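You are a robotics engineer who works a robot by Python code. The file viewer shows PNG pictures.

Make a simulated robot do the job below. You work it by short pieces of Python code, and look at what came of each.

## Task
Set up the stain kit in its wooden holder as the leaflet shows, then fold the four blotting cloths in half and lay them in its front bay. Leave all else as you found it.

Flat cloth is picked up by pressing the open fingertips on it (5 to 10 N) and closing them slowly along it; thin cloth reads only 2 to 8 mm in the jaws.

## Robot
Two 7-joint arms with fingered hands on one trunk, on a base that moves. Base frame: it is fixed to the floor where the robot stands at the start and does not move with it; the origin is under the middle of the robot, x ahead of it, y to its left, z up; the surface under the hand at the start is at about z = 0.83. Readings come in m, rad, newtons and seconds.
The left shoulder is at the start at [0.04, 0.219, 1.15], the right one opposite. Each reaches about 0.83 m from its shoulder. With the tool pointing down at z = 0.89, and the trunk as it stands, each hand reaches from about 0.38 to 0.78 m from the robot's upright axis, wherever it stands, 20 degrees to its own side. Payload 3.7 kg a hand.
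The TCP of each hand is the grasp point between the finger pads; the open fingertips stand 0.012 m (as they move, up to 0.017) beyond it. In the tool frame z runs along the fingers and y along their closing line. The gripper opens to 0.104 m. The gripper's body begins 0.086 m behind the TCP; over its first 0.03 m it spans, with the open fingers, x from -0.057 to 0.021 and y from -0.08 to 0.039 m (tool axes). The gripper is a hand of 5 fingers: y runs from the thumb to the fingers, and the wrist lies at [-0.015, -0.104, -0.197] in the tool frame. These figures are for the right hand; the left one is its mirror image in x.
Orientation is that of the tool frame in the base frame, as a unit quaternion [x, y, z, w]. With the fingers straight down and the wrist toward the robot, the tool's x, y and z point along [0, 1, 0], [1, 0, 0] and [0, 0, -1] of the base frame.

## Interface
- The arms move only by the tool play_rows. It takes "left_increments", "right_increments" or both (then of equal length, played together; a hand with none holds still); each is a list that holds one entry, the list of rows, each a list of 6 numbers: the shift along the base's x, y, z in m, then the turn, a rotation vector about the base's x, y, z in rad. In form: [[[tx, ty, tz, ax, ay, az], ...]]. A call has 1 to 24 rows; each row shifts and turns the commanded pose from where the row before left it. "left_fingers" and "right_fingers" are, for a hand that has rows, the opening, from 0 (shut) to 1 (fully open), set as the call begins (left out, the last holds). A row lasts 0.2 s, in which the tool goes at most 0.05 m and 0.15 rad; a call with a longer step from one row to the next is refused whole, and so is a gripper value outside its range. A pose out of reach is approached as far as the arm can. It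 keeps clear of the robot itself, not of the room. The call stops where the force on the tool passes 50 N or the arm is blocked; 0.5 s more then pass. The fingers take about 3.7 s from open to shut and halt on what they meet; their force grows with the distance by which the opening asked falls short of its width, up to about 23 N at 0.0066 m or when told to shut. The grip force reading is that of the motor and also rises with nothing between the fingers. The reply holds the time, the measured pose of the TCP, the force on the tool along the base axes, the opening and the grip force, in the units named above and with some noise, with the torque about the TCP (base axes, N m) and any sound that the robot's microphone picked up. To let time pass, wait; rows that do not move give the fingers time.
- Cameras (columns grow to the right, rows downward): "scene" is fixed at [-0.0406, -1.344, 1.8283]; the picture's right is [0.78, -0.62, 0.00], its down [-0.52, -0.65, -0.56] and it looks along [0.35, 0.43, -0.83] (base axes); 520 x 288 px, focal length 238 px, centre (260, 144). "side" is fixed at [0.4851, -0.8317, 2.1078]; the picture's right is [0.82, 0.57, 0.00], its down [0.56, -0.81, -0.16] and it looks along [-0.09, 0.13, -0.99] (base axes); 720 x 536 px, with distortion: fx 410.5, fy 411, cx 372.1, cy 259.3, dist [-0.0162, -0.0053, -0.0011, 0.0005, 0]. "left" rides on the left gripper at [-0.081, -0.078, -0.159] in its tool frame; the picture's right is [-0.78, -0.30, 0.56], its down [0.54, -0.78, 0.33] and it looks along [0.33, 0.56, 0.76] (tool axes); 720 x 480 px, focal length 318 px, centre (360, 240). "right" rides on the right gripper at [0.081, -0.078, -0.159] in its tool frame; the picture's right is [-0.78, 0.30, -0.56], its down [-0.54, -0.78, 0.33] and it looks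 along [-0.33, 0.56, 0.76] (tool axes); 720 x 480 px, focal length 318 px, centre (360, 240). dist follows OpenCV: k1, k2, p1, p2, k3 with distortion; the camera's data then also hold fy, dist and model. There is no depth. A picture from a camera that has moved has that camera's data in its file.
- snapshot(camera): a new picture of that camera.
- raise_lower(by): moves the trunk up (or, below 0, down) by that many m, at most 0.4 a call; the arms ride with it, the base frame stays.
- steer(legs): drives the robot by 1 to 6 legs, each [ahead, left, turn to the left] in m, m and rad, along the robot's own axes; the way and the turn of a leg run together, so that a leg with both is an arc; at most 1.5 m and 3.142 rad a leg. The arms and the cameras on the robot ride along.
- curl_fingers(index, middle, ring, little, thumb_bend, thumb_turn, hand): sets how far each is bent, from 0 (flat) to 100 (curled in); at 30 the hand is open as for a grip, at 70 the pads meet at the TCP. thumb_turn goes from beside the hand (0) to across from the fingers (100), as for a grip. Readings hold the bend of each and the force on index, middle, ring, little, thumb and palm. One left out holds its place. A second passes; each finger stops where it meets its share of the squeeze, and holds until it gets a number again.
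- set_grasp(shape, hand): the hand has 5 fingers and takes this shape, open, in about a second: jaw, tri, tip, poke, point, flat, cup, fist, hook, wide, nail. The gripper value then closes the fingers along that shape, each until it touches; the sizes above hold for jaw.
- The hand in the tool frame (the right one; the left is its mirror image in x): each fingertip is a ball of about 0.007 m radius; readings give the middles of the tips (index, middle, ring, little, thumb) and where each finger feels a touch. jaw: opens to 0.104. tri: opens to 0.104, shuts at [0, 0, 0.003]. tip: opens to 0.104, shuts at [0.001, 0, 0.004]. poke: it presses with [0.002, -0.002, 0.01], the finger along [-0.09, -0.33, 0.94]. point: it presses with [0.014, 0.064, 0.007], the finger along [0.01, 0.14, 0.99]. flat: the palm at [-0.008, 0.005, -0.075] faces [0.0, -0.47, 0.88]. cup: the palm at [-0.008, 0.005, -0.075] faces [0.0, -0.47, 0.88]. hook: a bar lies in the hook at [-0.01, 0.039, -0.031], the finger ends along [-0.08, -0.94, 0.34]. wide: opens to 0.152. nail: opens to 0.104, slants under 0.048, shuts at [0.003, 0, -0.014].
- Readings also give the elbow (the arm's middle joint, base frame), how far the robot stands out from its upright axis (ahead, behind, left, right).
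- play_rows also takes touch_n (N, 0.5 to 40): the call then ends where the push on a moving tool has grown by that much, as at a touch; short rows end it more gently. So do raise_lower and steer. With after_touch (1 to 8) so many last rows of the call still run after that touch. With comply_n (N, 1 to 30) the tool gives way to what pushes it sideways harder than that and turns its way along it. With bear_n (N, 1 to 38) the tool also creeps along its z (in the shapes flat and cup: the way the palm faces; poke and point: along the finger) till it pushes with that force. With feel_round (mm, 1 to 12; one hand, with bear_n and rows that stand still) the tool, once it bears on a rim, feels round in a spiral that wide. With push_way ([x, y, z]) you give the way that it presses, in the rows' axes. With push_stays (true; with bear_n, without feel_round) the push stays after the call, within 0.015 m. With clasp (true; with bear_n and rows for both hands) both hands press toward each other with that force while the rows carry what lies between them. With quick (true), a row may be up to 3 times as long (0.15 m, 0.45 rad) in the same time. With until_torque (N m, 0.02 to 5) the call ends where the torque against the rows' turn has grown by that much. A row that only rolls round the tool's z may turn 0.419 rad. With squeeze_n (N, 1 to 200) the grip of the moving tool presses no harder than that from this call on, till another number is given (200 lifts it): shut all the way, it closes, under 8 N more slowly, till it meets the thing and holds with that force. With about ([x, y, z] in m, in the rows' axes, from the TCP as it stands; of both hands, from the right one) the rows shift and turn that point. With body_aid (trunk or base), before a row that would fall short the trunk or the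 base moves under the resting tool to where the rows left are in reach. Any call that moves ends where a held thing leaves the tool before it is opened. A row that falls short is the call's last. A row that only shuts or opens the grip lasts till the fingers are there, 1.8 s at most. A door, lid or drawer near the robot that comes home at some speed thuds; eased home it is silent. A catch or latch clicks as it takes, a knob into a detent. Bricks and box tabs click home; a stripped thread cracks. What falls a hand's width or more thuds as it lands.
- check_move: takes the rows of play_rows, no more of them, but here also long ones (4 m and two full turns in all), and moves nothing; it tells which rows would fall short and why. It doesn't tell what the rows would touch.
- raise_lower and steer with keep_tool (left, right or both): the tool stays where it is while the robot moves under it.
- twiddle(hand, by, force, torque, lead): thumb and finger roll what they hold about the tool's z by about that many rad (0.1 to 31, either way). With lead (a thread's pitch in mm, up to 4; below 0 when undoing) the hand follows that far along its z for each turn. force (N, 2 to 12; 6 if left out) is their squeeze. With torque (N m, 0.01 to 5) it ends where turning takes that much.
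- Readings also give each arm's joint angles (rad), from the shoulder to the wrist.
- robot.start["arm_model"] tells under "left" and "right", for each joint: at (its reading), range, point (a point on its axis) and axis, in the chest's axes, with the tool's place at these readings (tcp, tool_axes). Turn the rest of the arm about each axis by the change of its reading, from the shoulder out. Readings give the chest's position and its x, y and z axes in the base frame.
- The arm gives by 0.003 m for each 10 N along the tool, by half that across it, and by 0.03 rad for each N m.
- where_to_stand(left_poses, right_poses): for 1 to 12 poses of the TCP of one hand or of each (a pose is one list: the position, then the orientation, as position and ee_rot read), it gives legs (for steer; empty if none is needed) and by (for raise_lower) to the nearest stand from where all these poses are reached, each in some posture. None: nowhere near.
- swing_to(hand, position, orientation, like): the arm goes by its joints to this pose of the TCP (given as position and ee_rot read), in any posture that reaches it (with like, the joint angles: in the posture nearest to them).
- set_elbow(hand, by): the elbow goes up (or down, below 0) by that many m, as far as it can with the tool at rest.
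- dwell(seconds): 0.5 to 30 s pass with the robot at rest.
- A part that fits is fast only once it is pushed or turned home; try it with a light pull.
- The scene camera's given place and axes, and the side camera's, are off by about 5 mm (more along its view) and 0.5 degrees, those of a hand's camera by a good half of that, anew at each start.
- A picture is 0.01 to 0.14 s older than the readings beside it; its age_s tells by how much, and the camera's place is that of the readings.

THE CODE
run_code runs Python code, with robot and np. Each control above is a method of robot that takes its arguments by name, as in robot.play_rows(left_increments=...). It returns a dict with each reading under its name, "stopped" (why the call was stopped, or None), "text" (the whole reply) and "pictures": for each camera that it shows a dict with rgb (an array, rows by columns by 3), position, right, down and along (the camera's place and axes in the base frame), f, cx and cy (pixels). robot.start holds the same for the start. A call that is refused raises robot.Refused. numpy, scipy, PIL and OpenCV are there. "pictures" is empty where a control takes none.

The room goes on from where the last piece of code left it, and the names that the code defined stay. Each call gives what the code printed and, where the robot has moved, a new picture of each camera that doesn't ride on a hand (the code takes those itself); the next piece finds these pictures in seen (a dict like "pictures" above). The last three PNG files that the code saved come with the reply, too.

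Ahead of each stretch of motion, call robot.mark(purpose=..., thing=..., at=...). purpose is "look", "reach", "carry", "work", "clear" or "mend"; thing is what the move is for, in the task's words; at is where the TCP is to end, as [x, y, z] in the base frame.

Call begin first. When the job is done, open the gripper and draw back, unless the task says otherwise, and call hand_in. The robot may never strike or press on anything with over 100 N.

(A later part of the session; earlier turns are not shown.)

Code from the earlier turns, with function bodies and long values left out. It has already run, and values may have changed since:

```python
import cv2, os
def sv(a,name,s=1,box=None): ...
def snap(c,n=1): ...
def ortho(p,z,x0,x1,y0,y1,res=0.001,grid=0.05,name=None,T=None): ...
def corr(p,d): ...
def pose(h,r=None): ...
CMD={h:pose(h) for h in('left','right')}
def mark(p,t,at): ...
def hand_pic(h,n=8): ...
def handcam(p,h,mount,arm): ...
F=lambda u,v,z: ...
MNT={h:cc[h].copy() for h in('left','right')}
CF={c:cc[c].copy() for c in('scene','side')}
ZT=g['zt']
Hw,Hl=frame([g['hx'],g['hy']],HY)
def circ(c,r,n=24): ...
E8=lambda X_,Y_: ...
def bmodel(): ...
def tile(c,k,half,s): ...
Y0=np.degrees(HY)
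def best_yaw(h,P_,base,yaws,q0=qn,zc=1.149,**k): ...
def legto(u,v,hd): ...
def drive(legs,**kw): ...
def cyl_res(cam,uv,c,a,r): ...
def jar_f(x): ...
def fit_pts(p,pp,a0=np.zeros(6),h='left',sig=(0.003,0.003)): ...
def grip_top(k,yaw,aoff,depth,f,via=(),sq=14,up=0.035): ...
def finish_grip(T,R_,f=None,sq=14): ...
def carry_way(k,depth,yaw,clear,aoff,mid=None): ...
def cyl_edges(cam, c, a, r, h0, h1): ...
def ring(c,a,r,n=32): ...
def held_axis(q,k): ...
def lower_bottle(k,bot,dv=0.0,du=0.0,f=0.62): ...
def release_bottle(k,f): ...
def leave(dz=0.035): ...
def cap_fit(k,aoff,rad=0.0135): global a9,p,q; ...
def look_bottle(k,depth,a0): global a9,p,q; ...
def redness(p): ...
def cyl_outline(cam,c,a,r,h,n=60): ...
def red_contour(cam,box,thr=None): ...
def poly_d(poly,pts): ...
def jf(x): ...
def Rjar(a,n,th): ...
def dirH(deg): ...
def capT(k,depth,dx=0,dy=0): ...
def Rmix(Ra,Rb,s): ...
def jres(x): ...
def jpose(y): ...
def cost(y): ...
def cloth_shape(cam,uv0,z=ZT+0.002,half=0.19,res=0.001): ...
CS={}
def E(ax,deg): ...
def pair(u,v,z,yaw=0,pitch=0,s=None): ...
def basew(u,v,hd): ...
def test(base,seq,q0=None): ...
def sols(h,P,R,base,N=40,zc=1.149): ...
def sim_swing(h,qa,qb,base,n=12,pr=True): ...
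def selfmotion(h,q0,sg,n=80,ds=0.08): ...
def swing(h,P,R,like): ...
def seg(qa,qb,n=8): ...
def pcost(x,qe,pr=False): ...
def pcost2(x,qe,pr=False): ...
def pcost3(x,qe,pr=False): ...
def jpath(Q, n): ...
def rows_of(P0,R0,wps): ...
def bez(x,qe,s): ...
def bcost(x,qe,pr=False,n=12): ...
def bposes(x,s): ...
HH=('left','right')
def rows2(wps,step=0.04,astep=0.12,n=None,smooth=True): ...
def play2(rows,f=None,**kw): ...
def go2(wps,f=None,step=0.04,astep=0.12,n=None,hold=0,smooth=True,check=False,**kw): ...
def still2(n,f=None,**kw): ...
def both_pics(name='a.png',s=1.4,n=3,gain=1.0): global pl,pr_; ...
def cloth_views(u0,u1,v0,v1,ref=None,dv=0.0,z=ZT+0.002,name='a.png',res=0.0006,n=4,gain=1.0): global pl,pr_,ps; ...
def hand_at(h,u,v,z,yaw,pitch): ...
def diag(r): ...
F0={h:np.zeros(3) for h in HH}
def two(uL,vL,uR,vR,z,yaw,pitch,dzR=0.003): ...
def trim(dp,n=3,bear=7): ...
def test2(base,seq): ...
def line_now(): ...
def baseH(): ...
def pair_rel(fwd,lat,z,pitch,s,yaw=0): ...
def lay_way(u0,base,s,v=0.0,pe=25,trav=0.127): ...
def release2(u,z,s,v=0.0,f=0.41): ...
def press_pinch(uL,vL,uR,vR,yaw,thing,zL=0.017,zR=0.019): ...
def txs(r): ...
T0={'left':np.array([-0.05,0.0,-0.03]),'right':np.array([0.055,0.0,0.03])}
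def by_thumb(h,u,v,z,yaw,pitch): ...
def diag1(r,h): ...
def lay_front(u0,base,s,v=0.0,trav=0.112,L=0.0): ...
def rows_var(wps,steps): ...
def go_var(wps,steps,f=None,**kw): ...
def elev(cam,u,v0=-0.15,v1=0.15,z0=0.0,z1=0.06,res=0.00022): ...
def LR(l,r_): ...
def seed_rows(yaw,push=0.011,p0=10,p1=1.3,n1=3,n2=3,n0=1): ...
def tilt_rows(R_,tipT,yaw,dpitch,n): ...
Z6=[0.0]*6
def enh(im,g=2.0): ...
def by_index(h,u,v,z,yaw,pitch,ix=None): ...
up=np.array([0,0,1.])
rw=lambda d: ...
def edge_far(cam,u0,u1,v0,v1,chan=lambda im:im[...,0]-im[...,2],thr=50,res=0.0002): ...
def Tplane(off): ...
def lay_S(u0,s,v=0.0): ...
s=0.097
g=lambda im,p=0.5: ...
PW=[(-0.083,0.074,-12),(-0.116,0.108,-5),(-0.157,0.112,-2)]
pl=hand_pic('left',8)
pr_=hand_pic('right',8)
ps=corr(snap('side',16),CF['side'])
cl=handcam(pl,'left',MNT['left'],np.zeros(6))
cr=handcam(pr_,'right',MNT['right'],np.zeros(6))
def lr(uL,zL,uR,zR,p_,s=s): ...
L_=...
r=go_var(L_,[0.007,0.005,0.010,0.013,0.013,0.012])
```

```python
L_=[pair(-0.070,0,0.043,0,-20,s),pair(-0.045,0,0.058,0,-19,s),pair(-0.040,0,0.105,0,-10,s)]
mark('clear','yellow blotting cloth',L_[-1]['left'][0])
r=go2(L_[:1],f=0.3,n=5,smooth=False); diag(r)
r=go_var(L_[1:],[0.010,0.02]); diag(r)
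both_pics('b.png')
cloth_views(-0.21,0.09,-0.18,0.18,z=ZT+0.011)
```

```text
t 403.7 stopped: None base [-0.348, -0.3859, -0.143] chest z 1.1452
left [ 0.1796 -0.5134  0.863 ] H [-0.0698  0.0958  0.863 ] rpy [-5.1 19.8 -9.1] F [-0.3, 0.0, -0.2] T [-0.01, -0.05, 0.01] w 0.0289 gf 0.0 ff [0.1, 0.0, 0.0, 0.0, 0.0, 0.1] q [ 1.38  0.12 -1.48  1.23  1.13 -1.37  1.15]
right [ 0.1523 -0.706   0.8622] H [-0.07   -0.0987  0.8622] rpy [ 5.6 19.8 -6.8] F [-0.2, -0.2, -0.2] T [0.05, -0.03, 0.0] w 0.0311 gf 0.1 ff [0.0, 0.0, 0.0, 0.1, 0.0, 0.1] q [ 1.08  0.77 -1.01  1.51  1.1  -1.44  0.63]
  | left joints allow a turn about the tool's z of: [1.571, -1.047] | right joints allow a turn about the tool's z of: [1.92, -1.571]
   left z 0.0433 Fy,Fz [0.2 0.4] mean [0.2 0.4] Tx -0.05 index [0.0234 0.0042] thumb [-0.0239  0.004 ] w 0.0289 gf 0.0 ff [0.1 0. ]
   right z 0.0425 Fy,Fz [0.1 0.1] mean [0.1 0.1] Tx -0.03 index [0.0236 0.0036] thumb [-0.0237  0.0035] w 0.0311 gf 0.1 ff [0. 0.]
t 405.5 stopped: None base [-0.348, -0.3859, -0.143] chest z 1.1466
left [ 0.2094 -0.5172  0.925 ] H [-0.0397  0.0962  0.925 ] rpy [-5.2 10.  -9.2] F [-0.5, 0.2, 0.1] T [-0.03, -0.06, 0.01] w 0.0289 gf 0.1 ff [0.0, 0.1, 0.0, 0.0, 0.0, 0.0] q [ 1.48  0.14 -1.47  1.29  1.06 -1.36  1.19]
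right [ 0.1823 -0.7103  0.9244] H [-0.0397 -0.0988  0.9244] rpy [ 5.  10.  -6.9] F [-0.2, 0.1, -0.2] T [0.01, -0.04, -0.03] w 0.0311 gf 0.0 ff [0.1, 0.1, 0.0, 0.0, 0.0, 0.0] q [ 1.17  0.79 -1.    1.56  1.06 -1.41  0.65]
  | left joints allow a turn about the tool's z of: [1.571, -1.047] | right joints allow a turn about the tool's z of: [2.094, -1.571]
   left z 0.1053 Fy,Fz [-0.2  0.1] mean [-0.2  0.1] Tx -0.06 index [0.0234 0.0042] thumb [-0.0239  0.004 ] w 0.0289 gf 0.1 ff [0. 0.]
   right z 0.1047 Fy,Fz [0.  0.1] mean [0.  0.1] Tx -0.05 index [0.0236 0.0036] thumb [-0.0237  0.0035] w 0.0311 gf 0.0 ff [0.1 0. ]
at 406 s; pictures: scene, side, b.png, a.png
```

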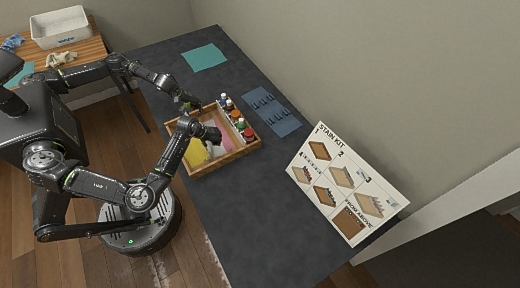

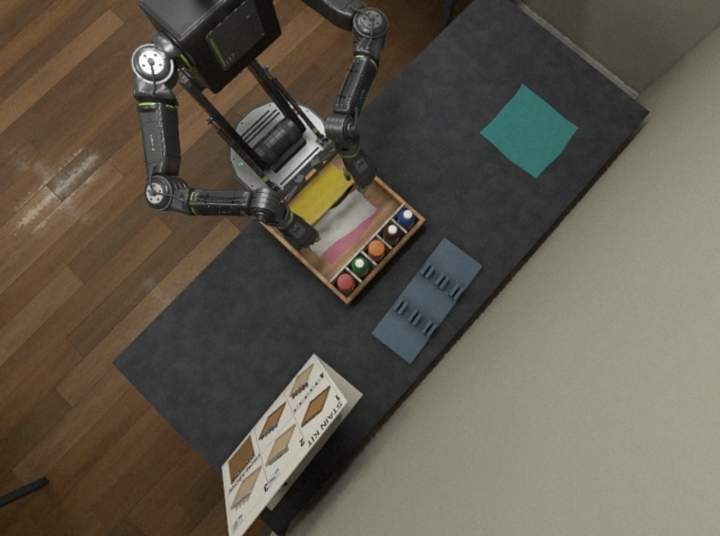

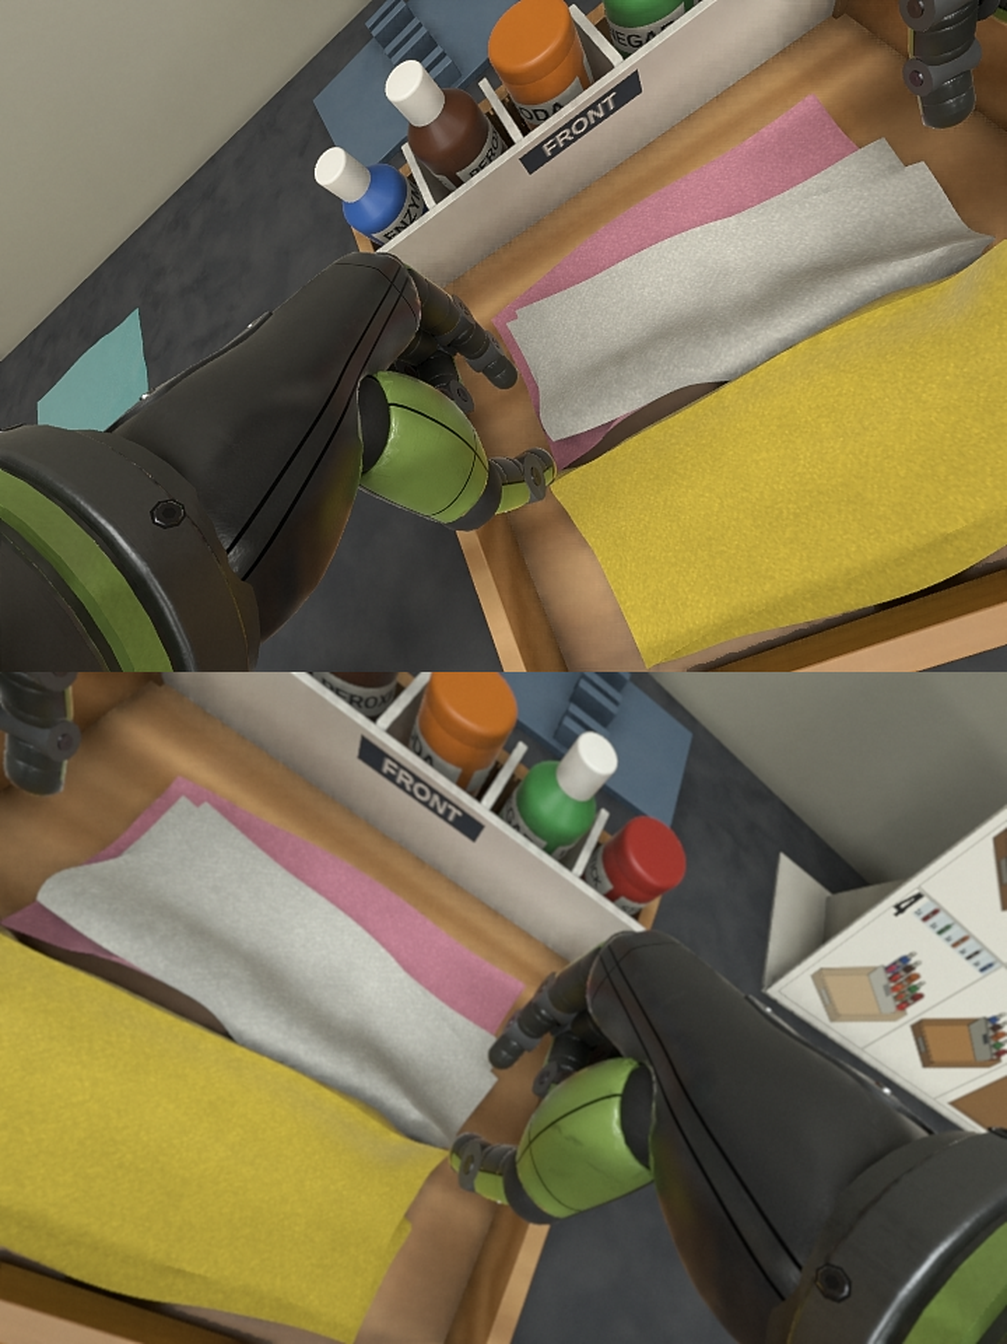

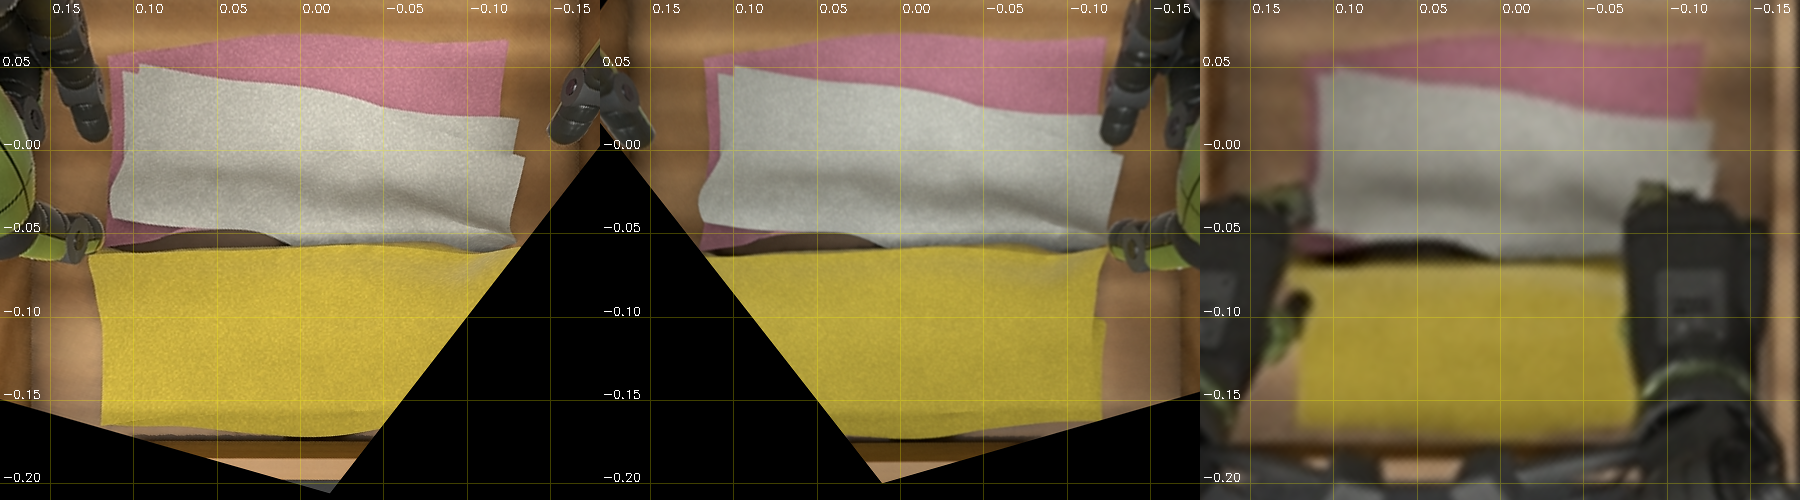

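```python
def sweep(cl,cr,u0,u1,v0,v1,zs,res=0.0008,win=9):
    best=None; S=[]
    for z in zs:
        a=ortho(cl,ZT+z,u0,u1,v0,v1,res,0,T=Hw).astype(np.float32); b=ortho(cr,ZT+z,u0,u1,v0,v1,res,0,T=Hw).astype(np.float32)
        ok=(a.sum(2)>0)&(b.sum(2)>0); a=cv2.GaussianBlur(a.mean(2),(0,0),0.9); b=cv2.GaussianBlur(b.mean(2),(0,0),0.5)
        a-=cv2.GaussianBlur(a,(0,0),3); b-=cv2.GaussianBlur(b,(0,0),3); G=lambda x:cv2.GaussianBlur(x,(0,0),win/2)
        S.append(np.where(ok,G(a*b)/np.sqrt(G(a*a)*G(b*b)+1e-6),-1))
    S=np.array(S); return np.array(zs)[S.argmax(0)],S.max(0)
pl=hand_pic('left',12); pr_=hand_pic('right',12)
cl=handcam(pl,'left',MNT['left'],np.zeros(6)); cr=handcam(pr_,'right',MNT['right'],np.zeros(6))
# vertical offset between the two cameras, from the pink far corners
import copy
def shifted(c,du):
    d=dict(c); d['position']=np.array(c['position'])+(F(du,0,0)-F(0,0,0)); return d
zs=np.arange(0.0,0.062,0.001); res_={}
for du in(-0.002,-0.001,0,0.001,0.002,0.003):
    Z,C=sweep(cl,shifted(cr,du),-0.17,0.08,-0.13,0.13,zs); res_[du]=(C[C>-1].mean(),Z,C); print(du,res_[du][0])
du=max(res_,key=lambda k:res_[k][0]); _,Z,C=res_[du]
im=cv2.applyColorMap(np.clip(Z/0.06*255,0,255).astype(np.uint8),cv2.COLORMAP_JET)[...,::-1].copy(); im[C<0.35]=0
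sv(cv2.resize(im,None,fx=3,fy=3,interpolation=cv2.INTER_NEAREST),'a.png')
for v in(0.09,0.05,0,-0.05,-0.09):
    c=int((0.13-v)/0.0008); print(v,' '.join('%2d'%(np.median(Z[int((0.08-u)/0.0008)-2:int((0.08-u)/0.0008)+3,c-4:c+5])*1000) for u in np.arange(-0.16,0.071,0.01)))
```

```text
-0.002 0.40363738
-0.001 0.5084274
0 0.63930243
0.001 0.6840124
0.002 0.50341254
0.003 0.33805418
0.09  0  0  0  0  0  0  9 20 40  6  0 44 37 35 30 24 21 20 22 22 23 22 22 17
0.05  0  0  9 11 12 13 17 21 26 61 49 49 38 39 32 22 20 20 20 21 19 20 20 56
0 11 11 11 12 12 15 19 22 26 35 26 33 38 37 27 21 19 19 20 17  0  0 19 24
-0.05  7 11 12 12 12 13 17 21 26 38 25 31 31 27 19 17 18 18 11  2  0 60 44 25
-0.09  0  0  0  0  1 10 31 20 27 21 20 24 20  6 16 13 15  7  0  0 45 31 44 39
at 406 s; pictures: a.png
```

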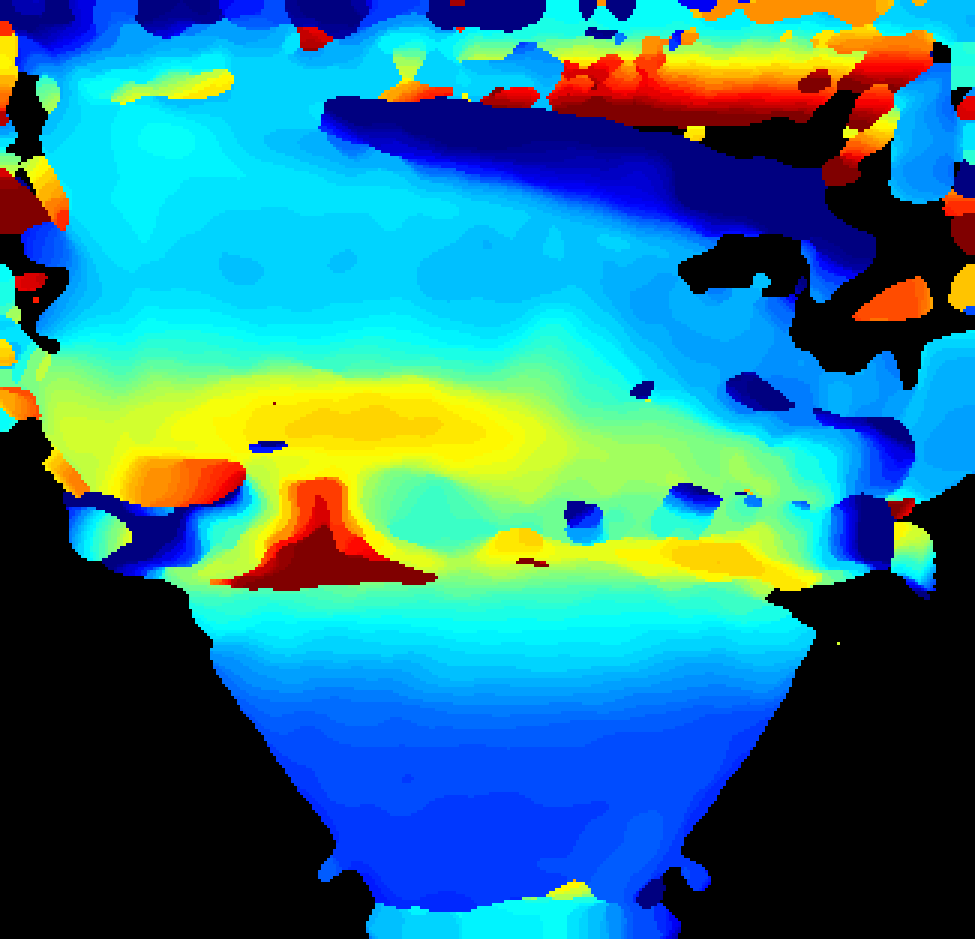

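```python
HS_=0.094
for b in((-0.34,0.56),(-0.34,0.60)):
    print(b); test2(basew(b[0],b[1],0),[('hover',pair(0.248,0.657,0.125,1.4,0,HS_)),('down',pair(0.248,0.657,0.012,1.4,0,HS_)),('up',pair(0.248,0.657,0.195,1.4,0,HS_))])
Wc=pair_rel(0.585,0.09,0.125,0,HS_,1.4)
test2(basew(-0.61,0.149,0),[('c',dict(CMD)),('h',Wc)])
go2([Wc],step=0.04,check=True)
print(CS['teal']['cor'])
```

```text
(-0.34, 0.56)
left hover e0.000 m0.80 q4 1.65 elz 0.29 | down e0.000 m0.85 q4 1.57 elz 0.23 | up e0.000 m0.66 q4 1.63 elz 0.32
right hover e0.000 m0.65 q4 1.44 elz 0.29 | down e0.000 m0.67 q4 1.36 elz 0.23 | up e0.000 m0.60 q4 1.42 elz 0.33
(-0.34, 0.6)
left hover e0.000 m0.77 q4 1.65 elz 0.29 | down e0.000 m0.81 q4 1.57 elz 0.23 | up e0.000 m0.64 q4 1.63 elz 0.32
right hover e0.000 m0.66 q4 1.51 elz 0.28 | down e0.000 m0.73 q4 1.43 elz 0.22 | up e0.000 m0.60 q4 1.49 elz 0.32
left c e0.000 m0.51 q4 1.23 elz 0.31 | h e0.000 m0.69 q4 1.66 elz 0.30
right c e0.000 m0.69 q4 1.53 elz 0.28 | h e0.000 m0.67 q4 1.47 elz 0.29
8 every row is in reach
left fingertips at the last pose, as now bent (base frame): [[0.277, -0.291, 0.941], [0.252, -0.275, 0.992], [0.252, -0.258, 0.998], [0.252, -0.245, 1.004], [0.231, -0.285, 0.942]]
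right fingertips at the last pose, as now bent (base frame): [[0.255, -0.477, 0.941], [0.227, -0.488, 0.991], [0.222, -0.504, 0.997], [0.22, -0.515, 1.003], [0.208, -0.472, 0.942]]
[[0.348 0.779]
 [0.112 0.775]
 [0.118 0.538]
 [0.355 0.544]]
at 406 s; pictures: scene, side
```

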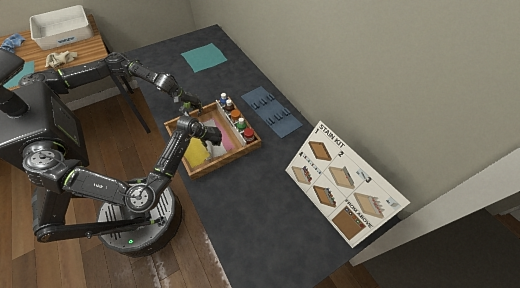

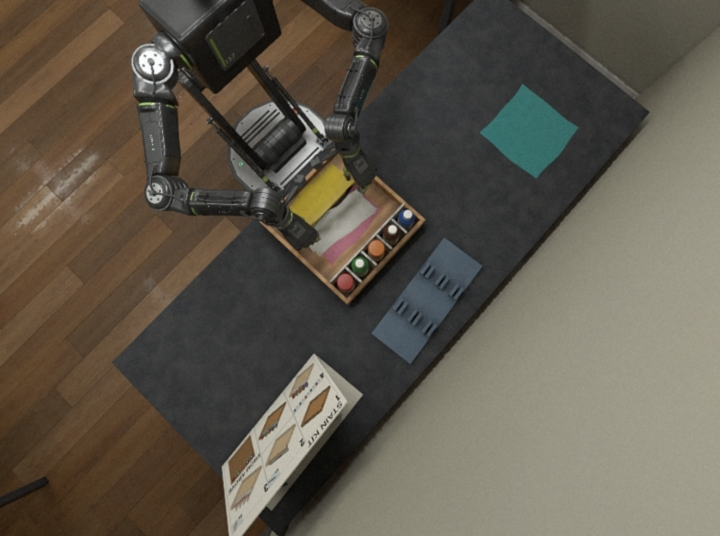

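```python
Wc=pair_rel(0.590,0.092,0.115,0,HS_,1.4)
mark('reach','teal blotting cloth',pair(0.248,0.657,0.014,1.4,0,HS_)['left'][0])
r=go2([Wc],f=0.39,step=0.04); diag(r)
r=drive([legto(-0.345,0.565,0)]); diag(r)
print(line_now())
cloth_views(0.06,0.42,0.48,0.84,ref=CS['teal']['P'])
both_pics('b.png')
```

```text
t 408.3 stopped: None base [-0.348, -0.3859, -0.143] chest z 1.1458
left [ 0.2606 -0.2859  0.9346] H [-0.0212  0.3324  0.9346] rpy [-4.9  0.2 -7.6] F [-0.5, 0.3, 0.1] T [-0.05, -0.05, -0.01] w 0.0366 gf 0.1 ff [0.0, 0.0, 0.0, 0.0, 0.1, 0.0] q [ 1.44  0.79 -1.43  1.68  1.   -1.18  1.  ]
right [ 0.2375 -0.4734  0.934 ] H [-0.018   0.1435  0.934 ] rpy [ 5.1  0.2 -5.8] F [-0.2, -0.3, 0.3] T [0.03, 0.01, 0.01] w 0.0389 gf 0.1 ff [0.0, 0.0, 0.0, 0.1, 0.0, 0.0] q [ 1.25  0.26 -1.16  1.47  0.7  -1.44  1.04]
  | left joints allow a turn about the tool's z of: [2.094, -2.269] | right joints allow a turn about the tool's z of: [1.571, -1.745]
   left z 0.1149 Fy,Fz [-0.2  0.1] mean [-0.2  0.1] Tx -0.05 index [0.0274 0.005 ] thumb [-0.0283  0.0028] w 0.0366 gf 0.1 ff [0.  0.1]
   right z 0.1143 Fy,Fz [ 0.  -0.4] mean [ 0.  -0.4] Tx 0.01 index [0.0279 0.0045] thumb [-0.0282  0.0034] w 0.0389 gf 0.1 ff [0. 0.]
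t 411.8 stopped: None base [-0.0258, -0.0257, -0.143] chest z 1.1457
left [0.5778 0.0748 0.9345] H [0.2426 0.7337 0.9345] rpy [-4.9  0.2 -7.6] F [-0.7, 0.2, -0.1] T [-0.04, -0.09, 0.01] w 0.0366 gf 0.0 ff [0.0, 0.0, 0.1, 0.0, 0.0, 0.0] q [ 1.44  0.79 -1.43  1.68  1.   -1.18  1.  ]
right [ 0.5552 -0.113   0.9339] H [0.2464 0.5446 0.9339] rpy [ 5.1  0.2 -5.8] F [-0.4, 0.0, 0.1] T [0.0, -0.07, -0.03] w 0.0389 gf 0.0 ff [0.0, 0.0, 0.0, 0.0, 0.0, 0.0] q [ 1.25  0.26 -1.16  1.47  0.7  -1.44  1.04]
   base in H [-0.3411  0.5502] -0.2
   left z 0.1148 Fy,Fz [-0.4  0.3] mean [-0.4  0.3] Tx -0.09 index [0.0274 0.005 ] thumb [-0.0283  0.0028] w 0.0366 gf 0.0 ff [0. 0.]
   right z 0.1142 Fy,Fz [-0.2 -0.2] mean [-0.2 -0.2] Tx -0.08 index [0.0279 0.0045] thumb [-0.0282  0.0034] w 0.0389 gf 0.0 ff [0. 0.]
(array([0.2445, 0.6392, 0.1145]), np.float64(1.1425866917606513), np.float64(0.09457748146361264))
at 412 s; pictures: scene, side, a.png, b.png
```

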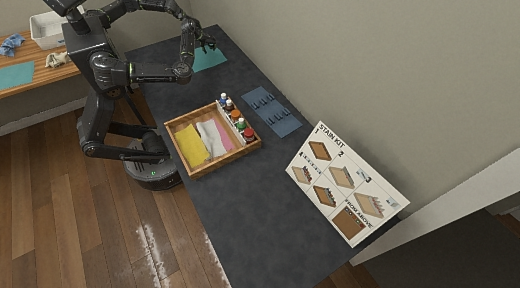

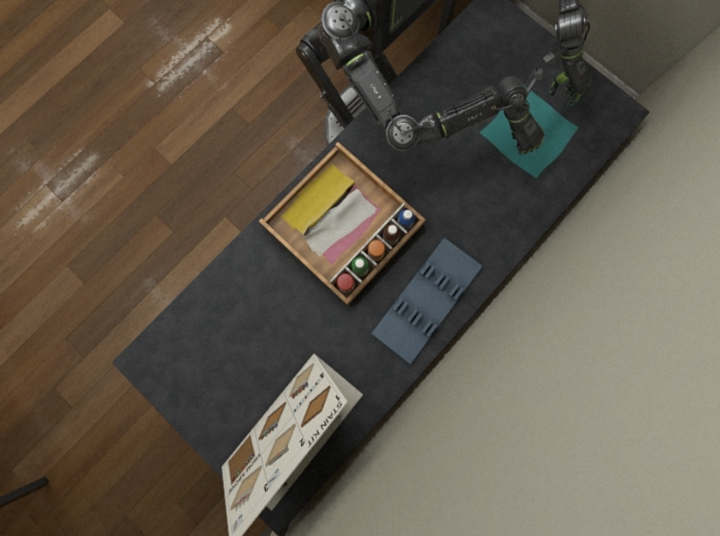

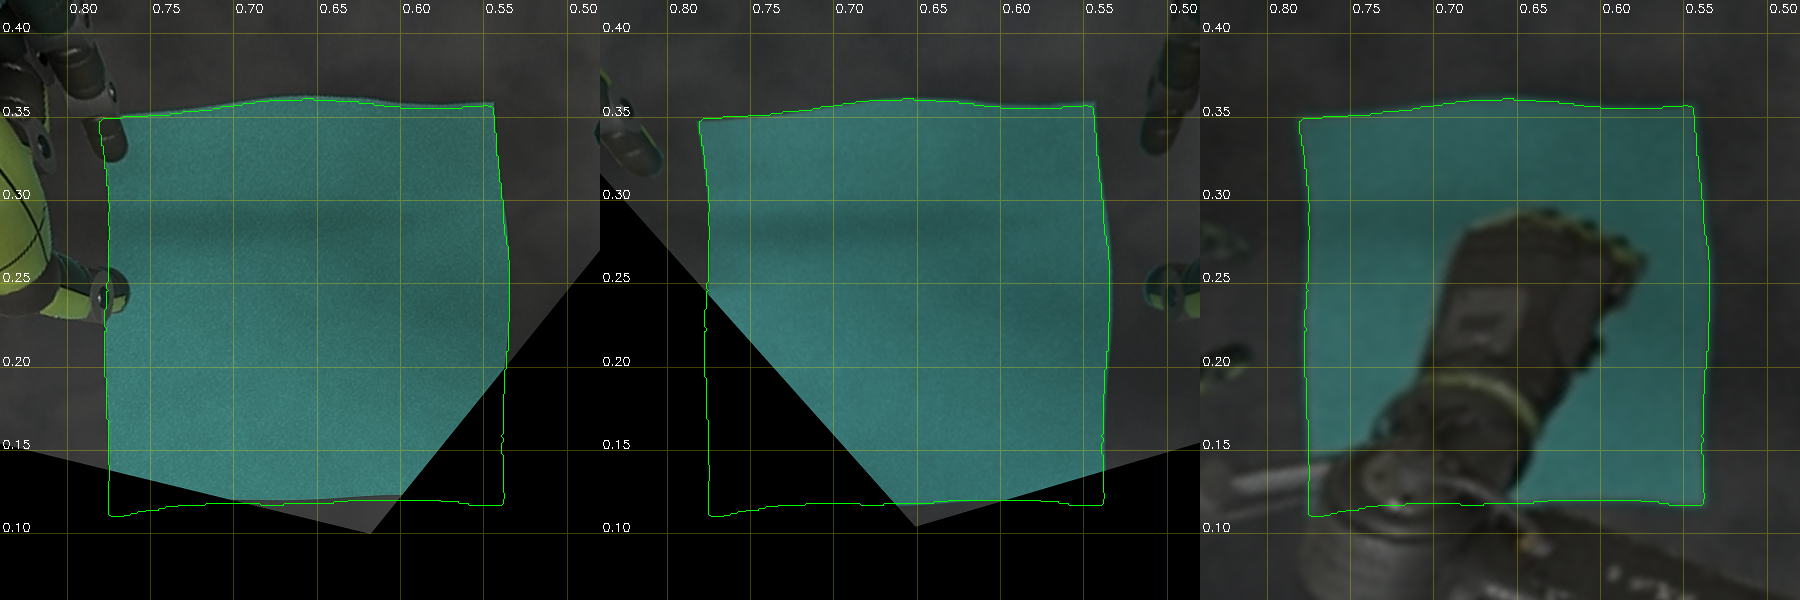

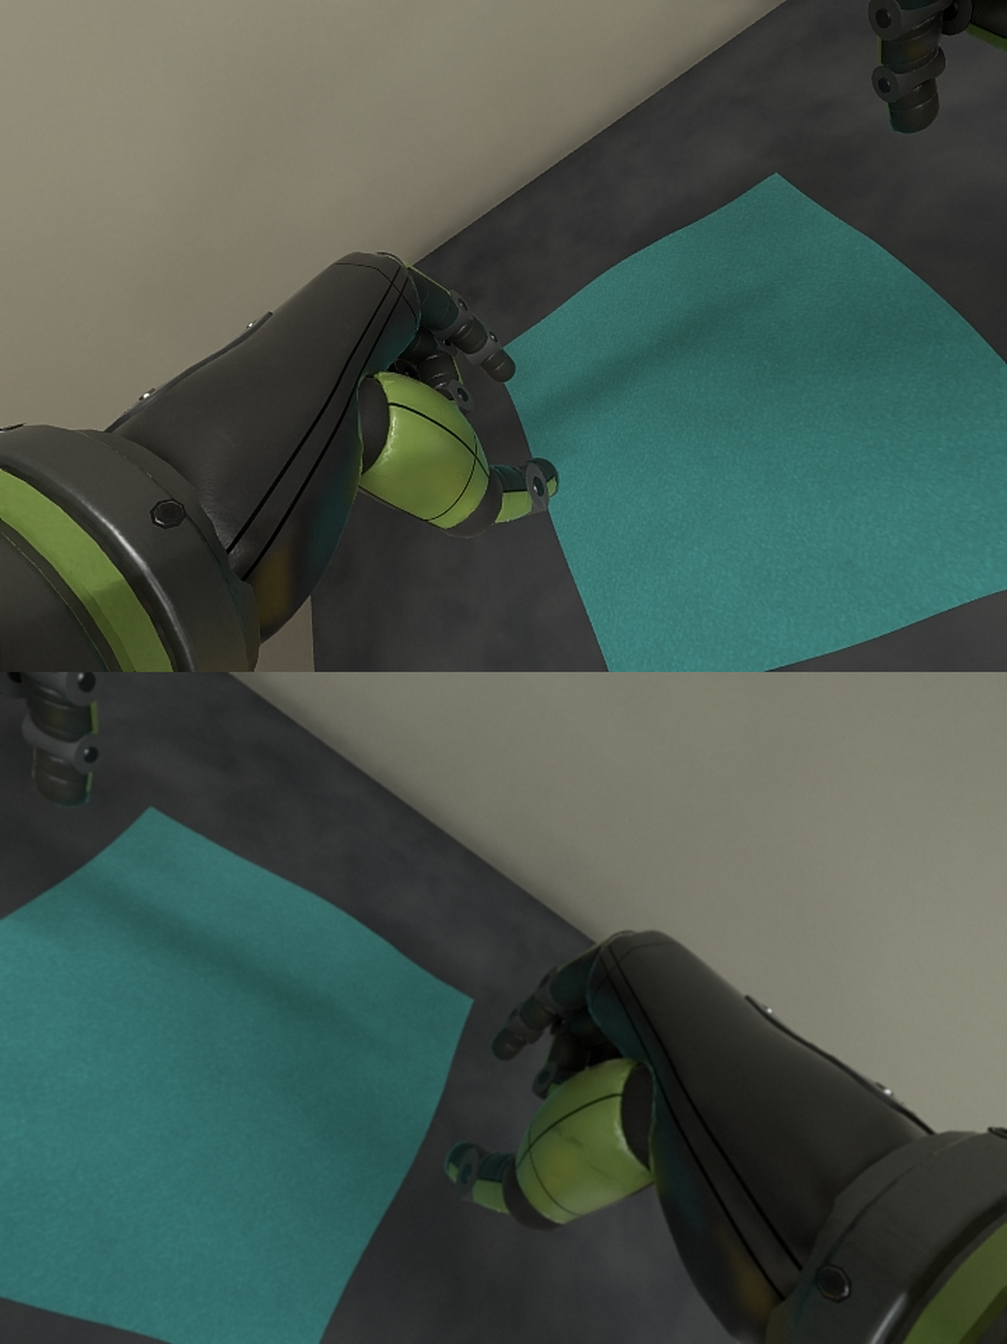

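```python
yaw=1.2; fwd=E('z',Y0+yaw)@np.array([1.,0,0])
TEAL={'left':(0.2472,0.750,0.0145),'right':(0.2512,0.561,0.0165)}
W=[{h:hand_at(h,TEAL[h][0],TEAL[h][1],0.06,yaw,0.1) for h in HH},{h:hand_at(h,*TEAL[h],yaw,0.1) for h in HH}]
mark('reach','teal blotting cloth',W[-1]['left'][0])
r=go_var(W,[0.025,0.016],f=0.46); diag(r)
print([Hl(pose(h)[0])-[0,0,ZT] for h in HH])
TREF=CS['teal']['P']
cloth_views(0.06,0.42,0.48,0.84,ref=TREF)
```

```text
t 413.6 stopped: None base [-0.0258, -0.0257, -0.143] chest z 1.1459
left [0.5846 0.0901 0.8338] H [0.2472 0.7498 0.8338] rpy [-5.1 -0.1 -7.7] F [-0.3, -0.2, 0.1] T [0.02, -0.02, 0.02] w 0.0448 gf 0.1 ff [0.1, 0.0, 0.1, 0.0, 0.0, 0.0] q [ 1.26  0.79 -1.49  1.59  0.85 -0.96  1.03]
right [ 0.5616 -0.0972  0.8363] H [0.2506 0.5612 0.8363] rpy [ 4.8 -0.2 -5.8] F [-0.1, -0.1, 0.0] T [0.03, -0.02, 0.0] w 0.0455 gf 0.1 ff [0.1, 0.1, 0.1, 0.0, 0.0, 0.0] q [ 1.1   0.2  -1.23  1.34  0.55 -1.27  1.07]
  | left joints allow a turn about the tool's z of: [1.745, -2.094] | right joints allow a turn about the tool's z of: [1.222, -1.571]
   left z 0.0141 Fy,Fz [0.1 0.1] mean [0.1 0.1] Tx -0.01 index [0.0316 0.0052] thumb [-0.0325  0.0026] w 0.0448 gf 0.1 ff [0.1 0. ]
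   right z 0.0166 Fy,Fz [ 0.1 -0.1] mean [ 0.1 -0.1] Tx -0.02 index [0.0299 0.004 ] thumb [-0.0305  0.0034] w 0.0455 gf 0.1 ff [0.1 0. ]
[array([0.2472, 0.7498, 0.0141]), array([0.2506, 0.5612, 0.0166])]
at 414 s; pictures: scene, side, a.png
```

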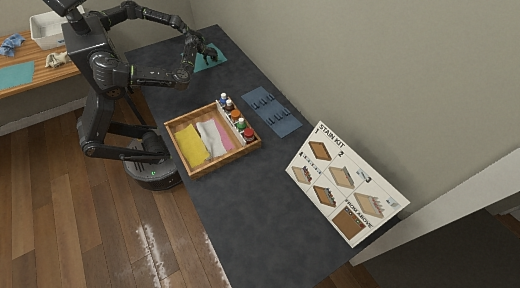

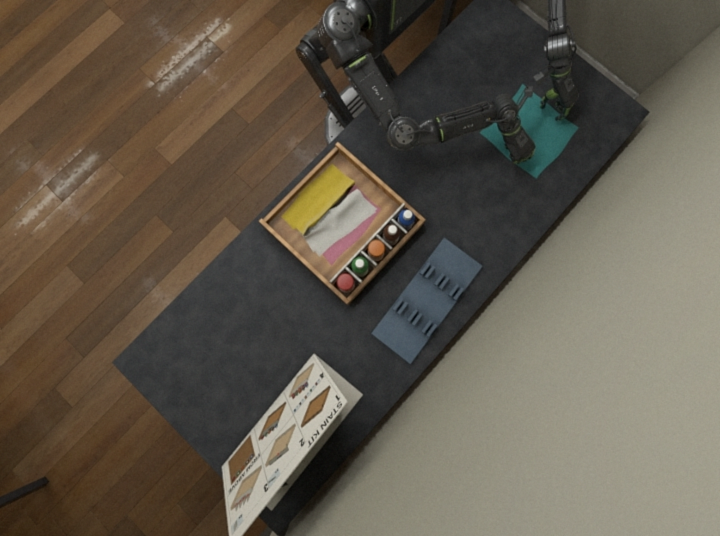

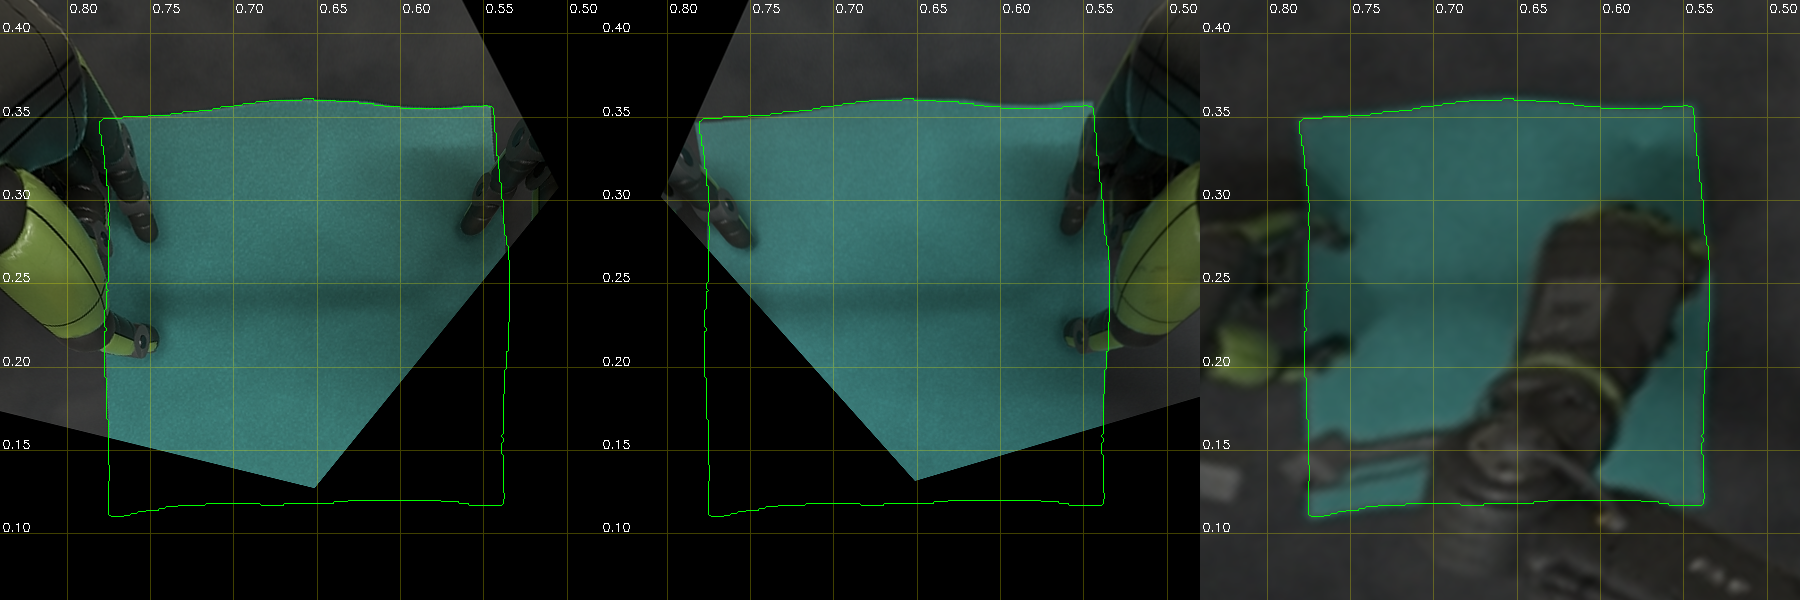

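```python
for h in HH: F0[h]=np.array(r[h+'_wrist_force']); T0[h]=np.array(r[h+'_wrist_torque'])
mark('work','teal blotting cloth',CMD['left'][0]-up*0.004)
r=still2(4,bear_n=6); diag(r)
if min(r[h+'_wrist_force'][2] for h in HH)<3: r=still2(2,bear_n=6); diag(r)
rows={}
for h in HH:
    R_=pose(h)[1]; tx=(R_.T@(np.array(r[h+'_wrist_torque'])-T0[h]))[0]; dp=float(np.clip(-tx/0.22,-0.8,0.8)); print(h,'trim',round(dp,2))
    a_,_=tilt_rows(R_,np.zeros(3),yaw,dp,1)
    rows[h]=a_+[Z6[:2]+[-0.0002]+Z6[:3]]*6+[Z6]*3
r=play2(rows,f=0.0,bear_n=6,squeeze_n=18); diag(r); print(r['left_fingertips'][0],r['left_fingertips'][4],r['right_fingertips'][0],r['right_fingertips'][4])
for h in HH: CMD[h]=pose(h)
cloth_views(0.06,0.42,0.48,0.84,ref=TREF)
both_pics('b.png')
```

```text
t 414.9 stopped: None base [-0.0258, -0.0257, -0.143] chest z 1.1457
left [0.5847 0.0894 0.8303] H [0.2474 0.7492 0.8303] rpy [-5.1  0.1 -7.7] F [-0.1, 0.8, 6.7] T [0.06, 0.23, -0.02] w 0.0488 gf 0.1 ff [0.0, 0.0, 0.0, 0.0, 0.0, 0.1] q [ 1.25  0.78 -1.49  1.57  0.85 -0.96  1.03]
right [ 0.5624 -0.097   0.8336] H [0.2513 0.5615 0.8336] rpy [ 4.8 -0.3 -5.8] F [-0.7, -1.0, 7.1] T [0.02, 0.01, -0.01] w 0.047 gf 0.0 ff [0.0, 0.0, 0.0, 0.1, 0.1, 0.0] q [ 1.1   0.19 -1.23  1.33  0.55 -1.25  1.07]
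  | left joints allow a turn about the tool's z of: [1.745, -2.094] | right joints allow a turn about the tool's z of: [1.222, -1.571]
   left z 0.0106 Fy,Fz [ 0.1 -6.7] mean [ 0.1 -3.6] Tx 0.26 index [0.0319 0.002 ] thumb [-0.0327  0.003 ] w 0.0488 gf 0.1 ff [0. 0.]
   right z 0.0139 Fy,Fz [-0.5 -7.2] mean [-0.1 -4.3] Tx 0.03 index [0.0299 0.004 ] thumb [-0.0305  0.0034] w 0.047 gf 0.0 ff [0.  0.1]
left trim -0.8
right trim -0.13
t 417.4 stopped: None base [-0.0258, -0.0257, -0.143] chest z 1.1457
left [0.5851 0.0888 0.8284] H [0.2479 0.7486 0.8284] rpy [-5.1  0.3 -7.7] F [-0.6, -0.3, 5.4] T [-0.06, -0.08, 0.0] w 0.0174 gf 17.6 ff [0.0, 0.1, 0.1, 0.1, 0.0, 0.1] q [ 1.25  0.78 -1.49  1.57  0.85 -0.96  1.03]
right [ 0.5617 -0.0955  0.8315] H [0.2504 0.5629 0.8315] rpy [ 4.9 -0.2 -5.7] F [-1.8, 0.6, 4.8] T [0.06, -0.01, 0.01] w 0.0111 gf 17.6 ff [0.0, 0.0, 0.0, 0.0, 0.0, 0.0] q [ 1.09  0.19 -1.23  1.33  0.55 -1.25  1.07]
  | left joints allow a turn about the tool's z of: [1.745, -2.094] | right joints allow a turn about the tool's z of: [1.222, -1.571]
   left z 0.0087 Fy,Fz [-0.3 -5.3] mean [ 0.4 -3.4] Tx -0.07 index [0.0131 0.0019] thumb [-0.0011 -0.0009] w 0.0174 gf 17.6 ff [0. 0.]
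   right z 0.0118 Fy,Fz [-1.7 -4.7] mean [-2.4 -5.6] Tx 0.01 index [0.0052 0.0017] thumb [-0.0083  0.    ] w 0.0111 gf 17.6 ff [0. 0.]
[-0.002, 0.0131, 0.0019] [-0.001, -0.0011, -0.0009] [0.0015, 0.0052, 0.0017] [-0.0011, -0.0083, 0.0]
at 417 s; pictures: scene, side, a.png, b.png
```

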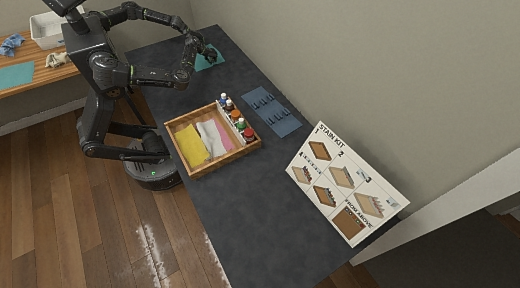

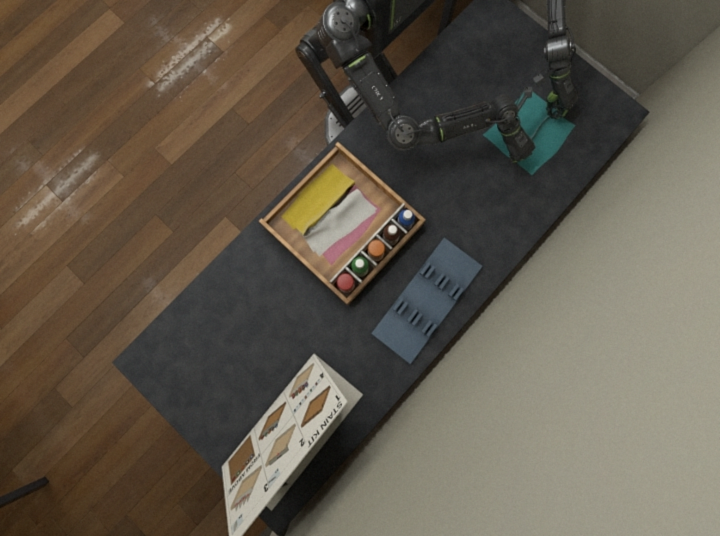

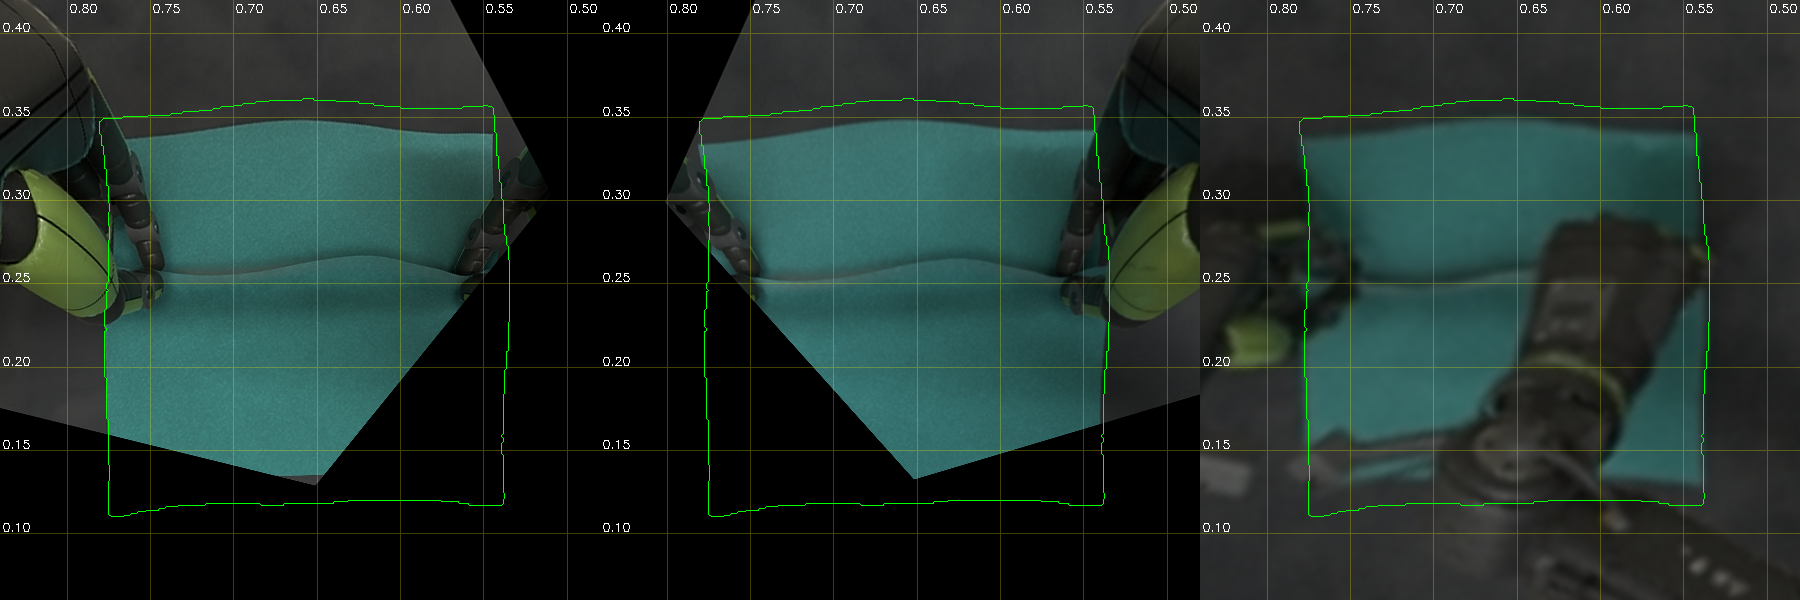

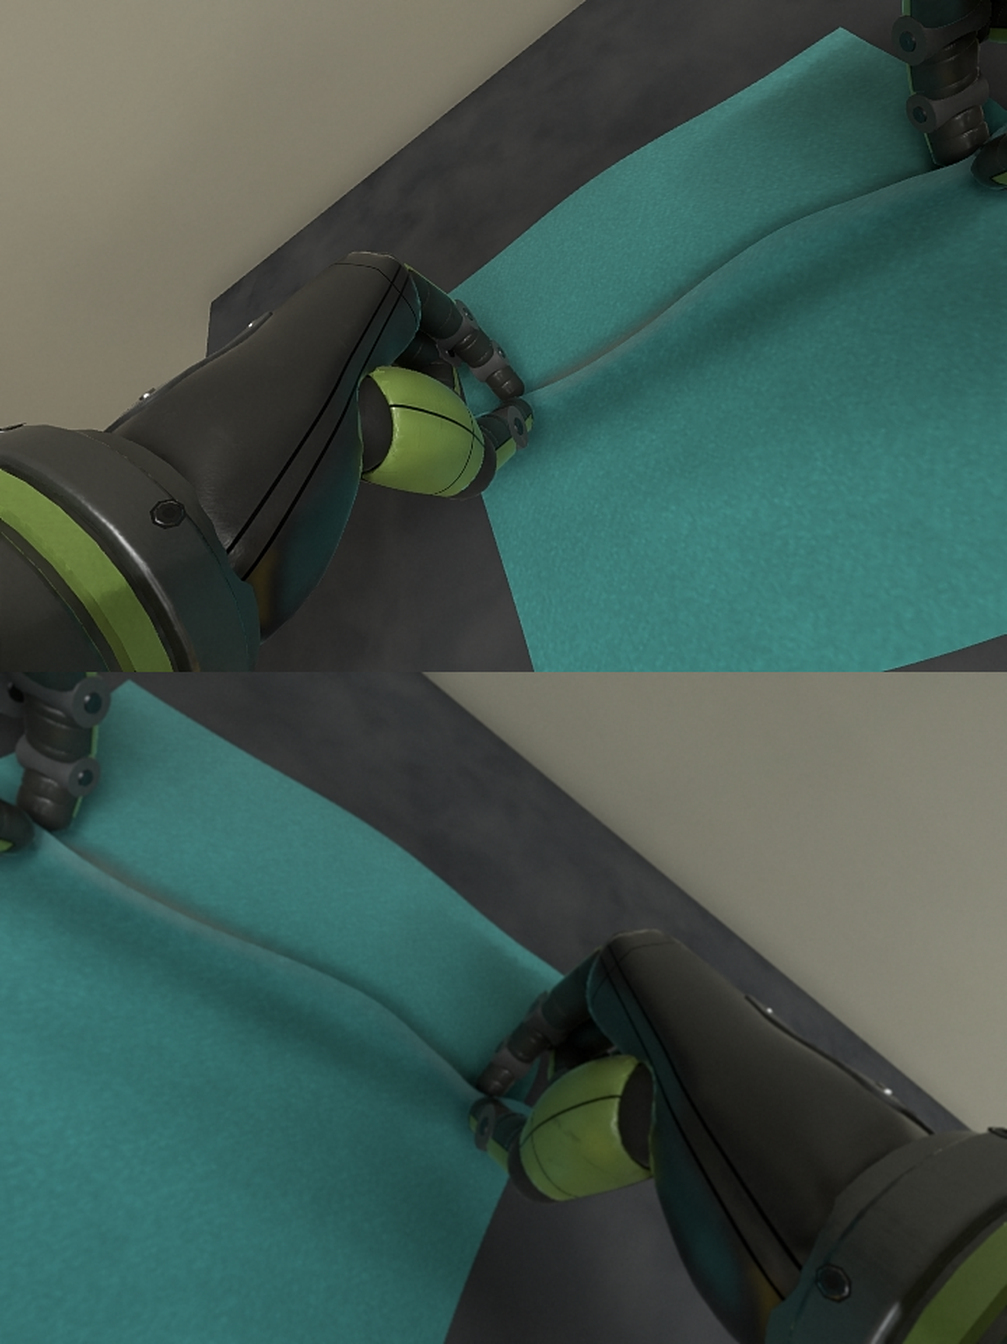

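```python
lat=E('z',Y0+yaw)@np.array([0,1.,0])
dz=[0.004,0.006,0.008,0.012,0.016,0.02,0.024,0.028,0.028,0.024,0.016,0.007]
rows={h:[rw(up*z+lat*(0.0003 if 2<=i<6 else 0)*sg) for i,z in enumerate(dz)] for h,sg in(('left',1),('right',-1))}
mark('carry','teal blotting cloth',CMD['left'][0]+up*sum(dz))
r=play2(rows,f=0.0,squeeze_n=16); diag(r)
for h in HH: CMD[h]=pose(h)
print(line_now())
both_pics('b.png')
sc=snap('scene',6); sd=snap('side',6)
sv(np.hstack([cv2.resize(g(sc['rgb'],0.7)[0:90,160:250],(720,720),interpolation=cv2.INTER_CUBIC),cv2.resize(g(sd['rgb'],0.7)[40:180,480:620],(720,720),interpolation=cv2.INTER_CUBIC)]),'a.png')
```

```text
t 421.1 stopped: None base [-0.0258, -0.0257, -0.143] chest z 1.1458
left [0.5842 0.0904 1.0178] H [0.2468 0.7501 1.0178] rpy [-5.1  0.6 -7.7] F [-0.1, -0.4, -0.2] T [-0.01, 0.0, 0.01] w 0.0141 gf 16.0 ff [0.1, 0.1, 0.0, 0.0, 0.0, 0.0] q [ 1.57  0.8  -1.34  1.63  1.15 -1.31  0.88]
right [ 0.5619 -0.0986  1.0212] H [0.251  0.5598 1.0212] rpy [ 5.   0.1 -5.9] F [-0.3, 0.6, -0.3] T [-0.02, -0.06, -0.02] w 0.0059 gf 15.7 ff [0.0, 0.0, 0.0, 0.0, 0.1, 0.1] q [ 1.4   0.17 -1.06  1.39  0.77 -1.59  0.98]
  | left joints allow a turn about the tool's z of: [1.92, -2.094] | right joints allow a turn about the tool's z of: [1.396, -1.745]
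   left z 0.1981 Fy,Fz [0.2 0.3] mean [0.2 0.3] Tx 0.02 index [0.0147 0.0035] thumb [-0.0014  0.0006] w 0.0141 gf 16.0 ff [0.1 0. ]
   right z 0.2015 Fy,Fz [-0.3  0.4] mean [-0.3  0.4] Tx -0.05 index [0.0044 0.0032] thumb [-0.0072  0.001 ] w 0.0059 gf 15.7 ff [0.  0.1]
(array([0.2489, 0.6549, 0.1998]), np.float64(1.2754238849261832), np.float64(0.09515551744381406))
at 422 s; pictures: scene, side, b.png, a.png
```

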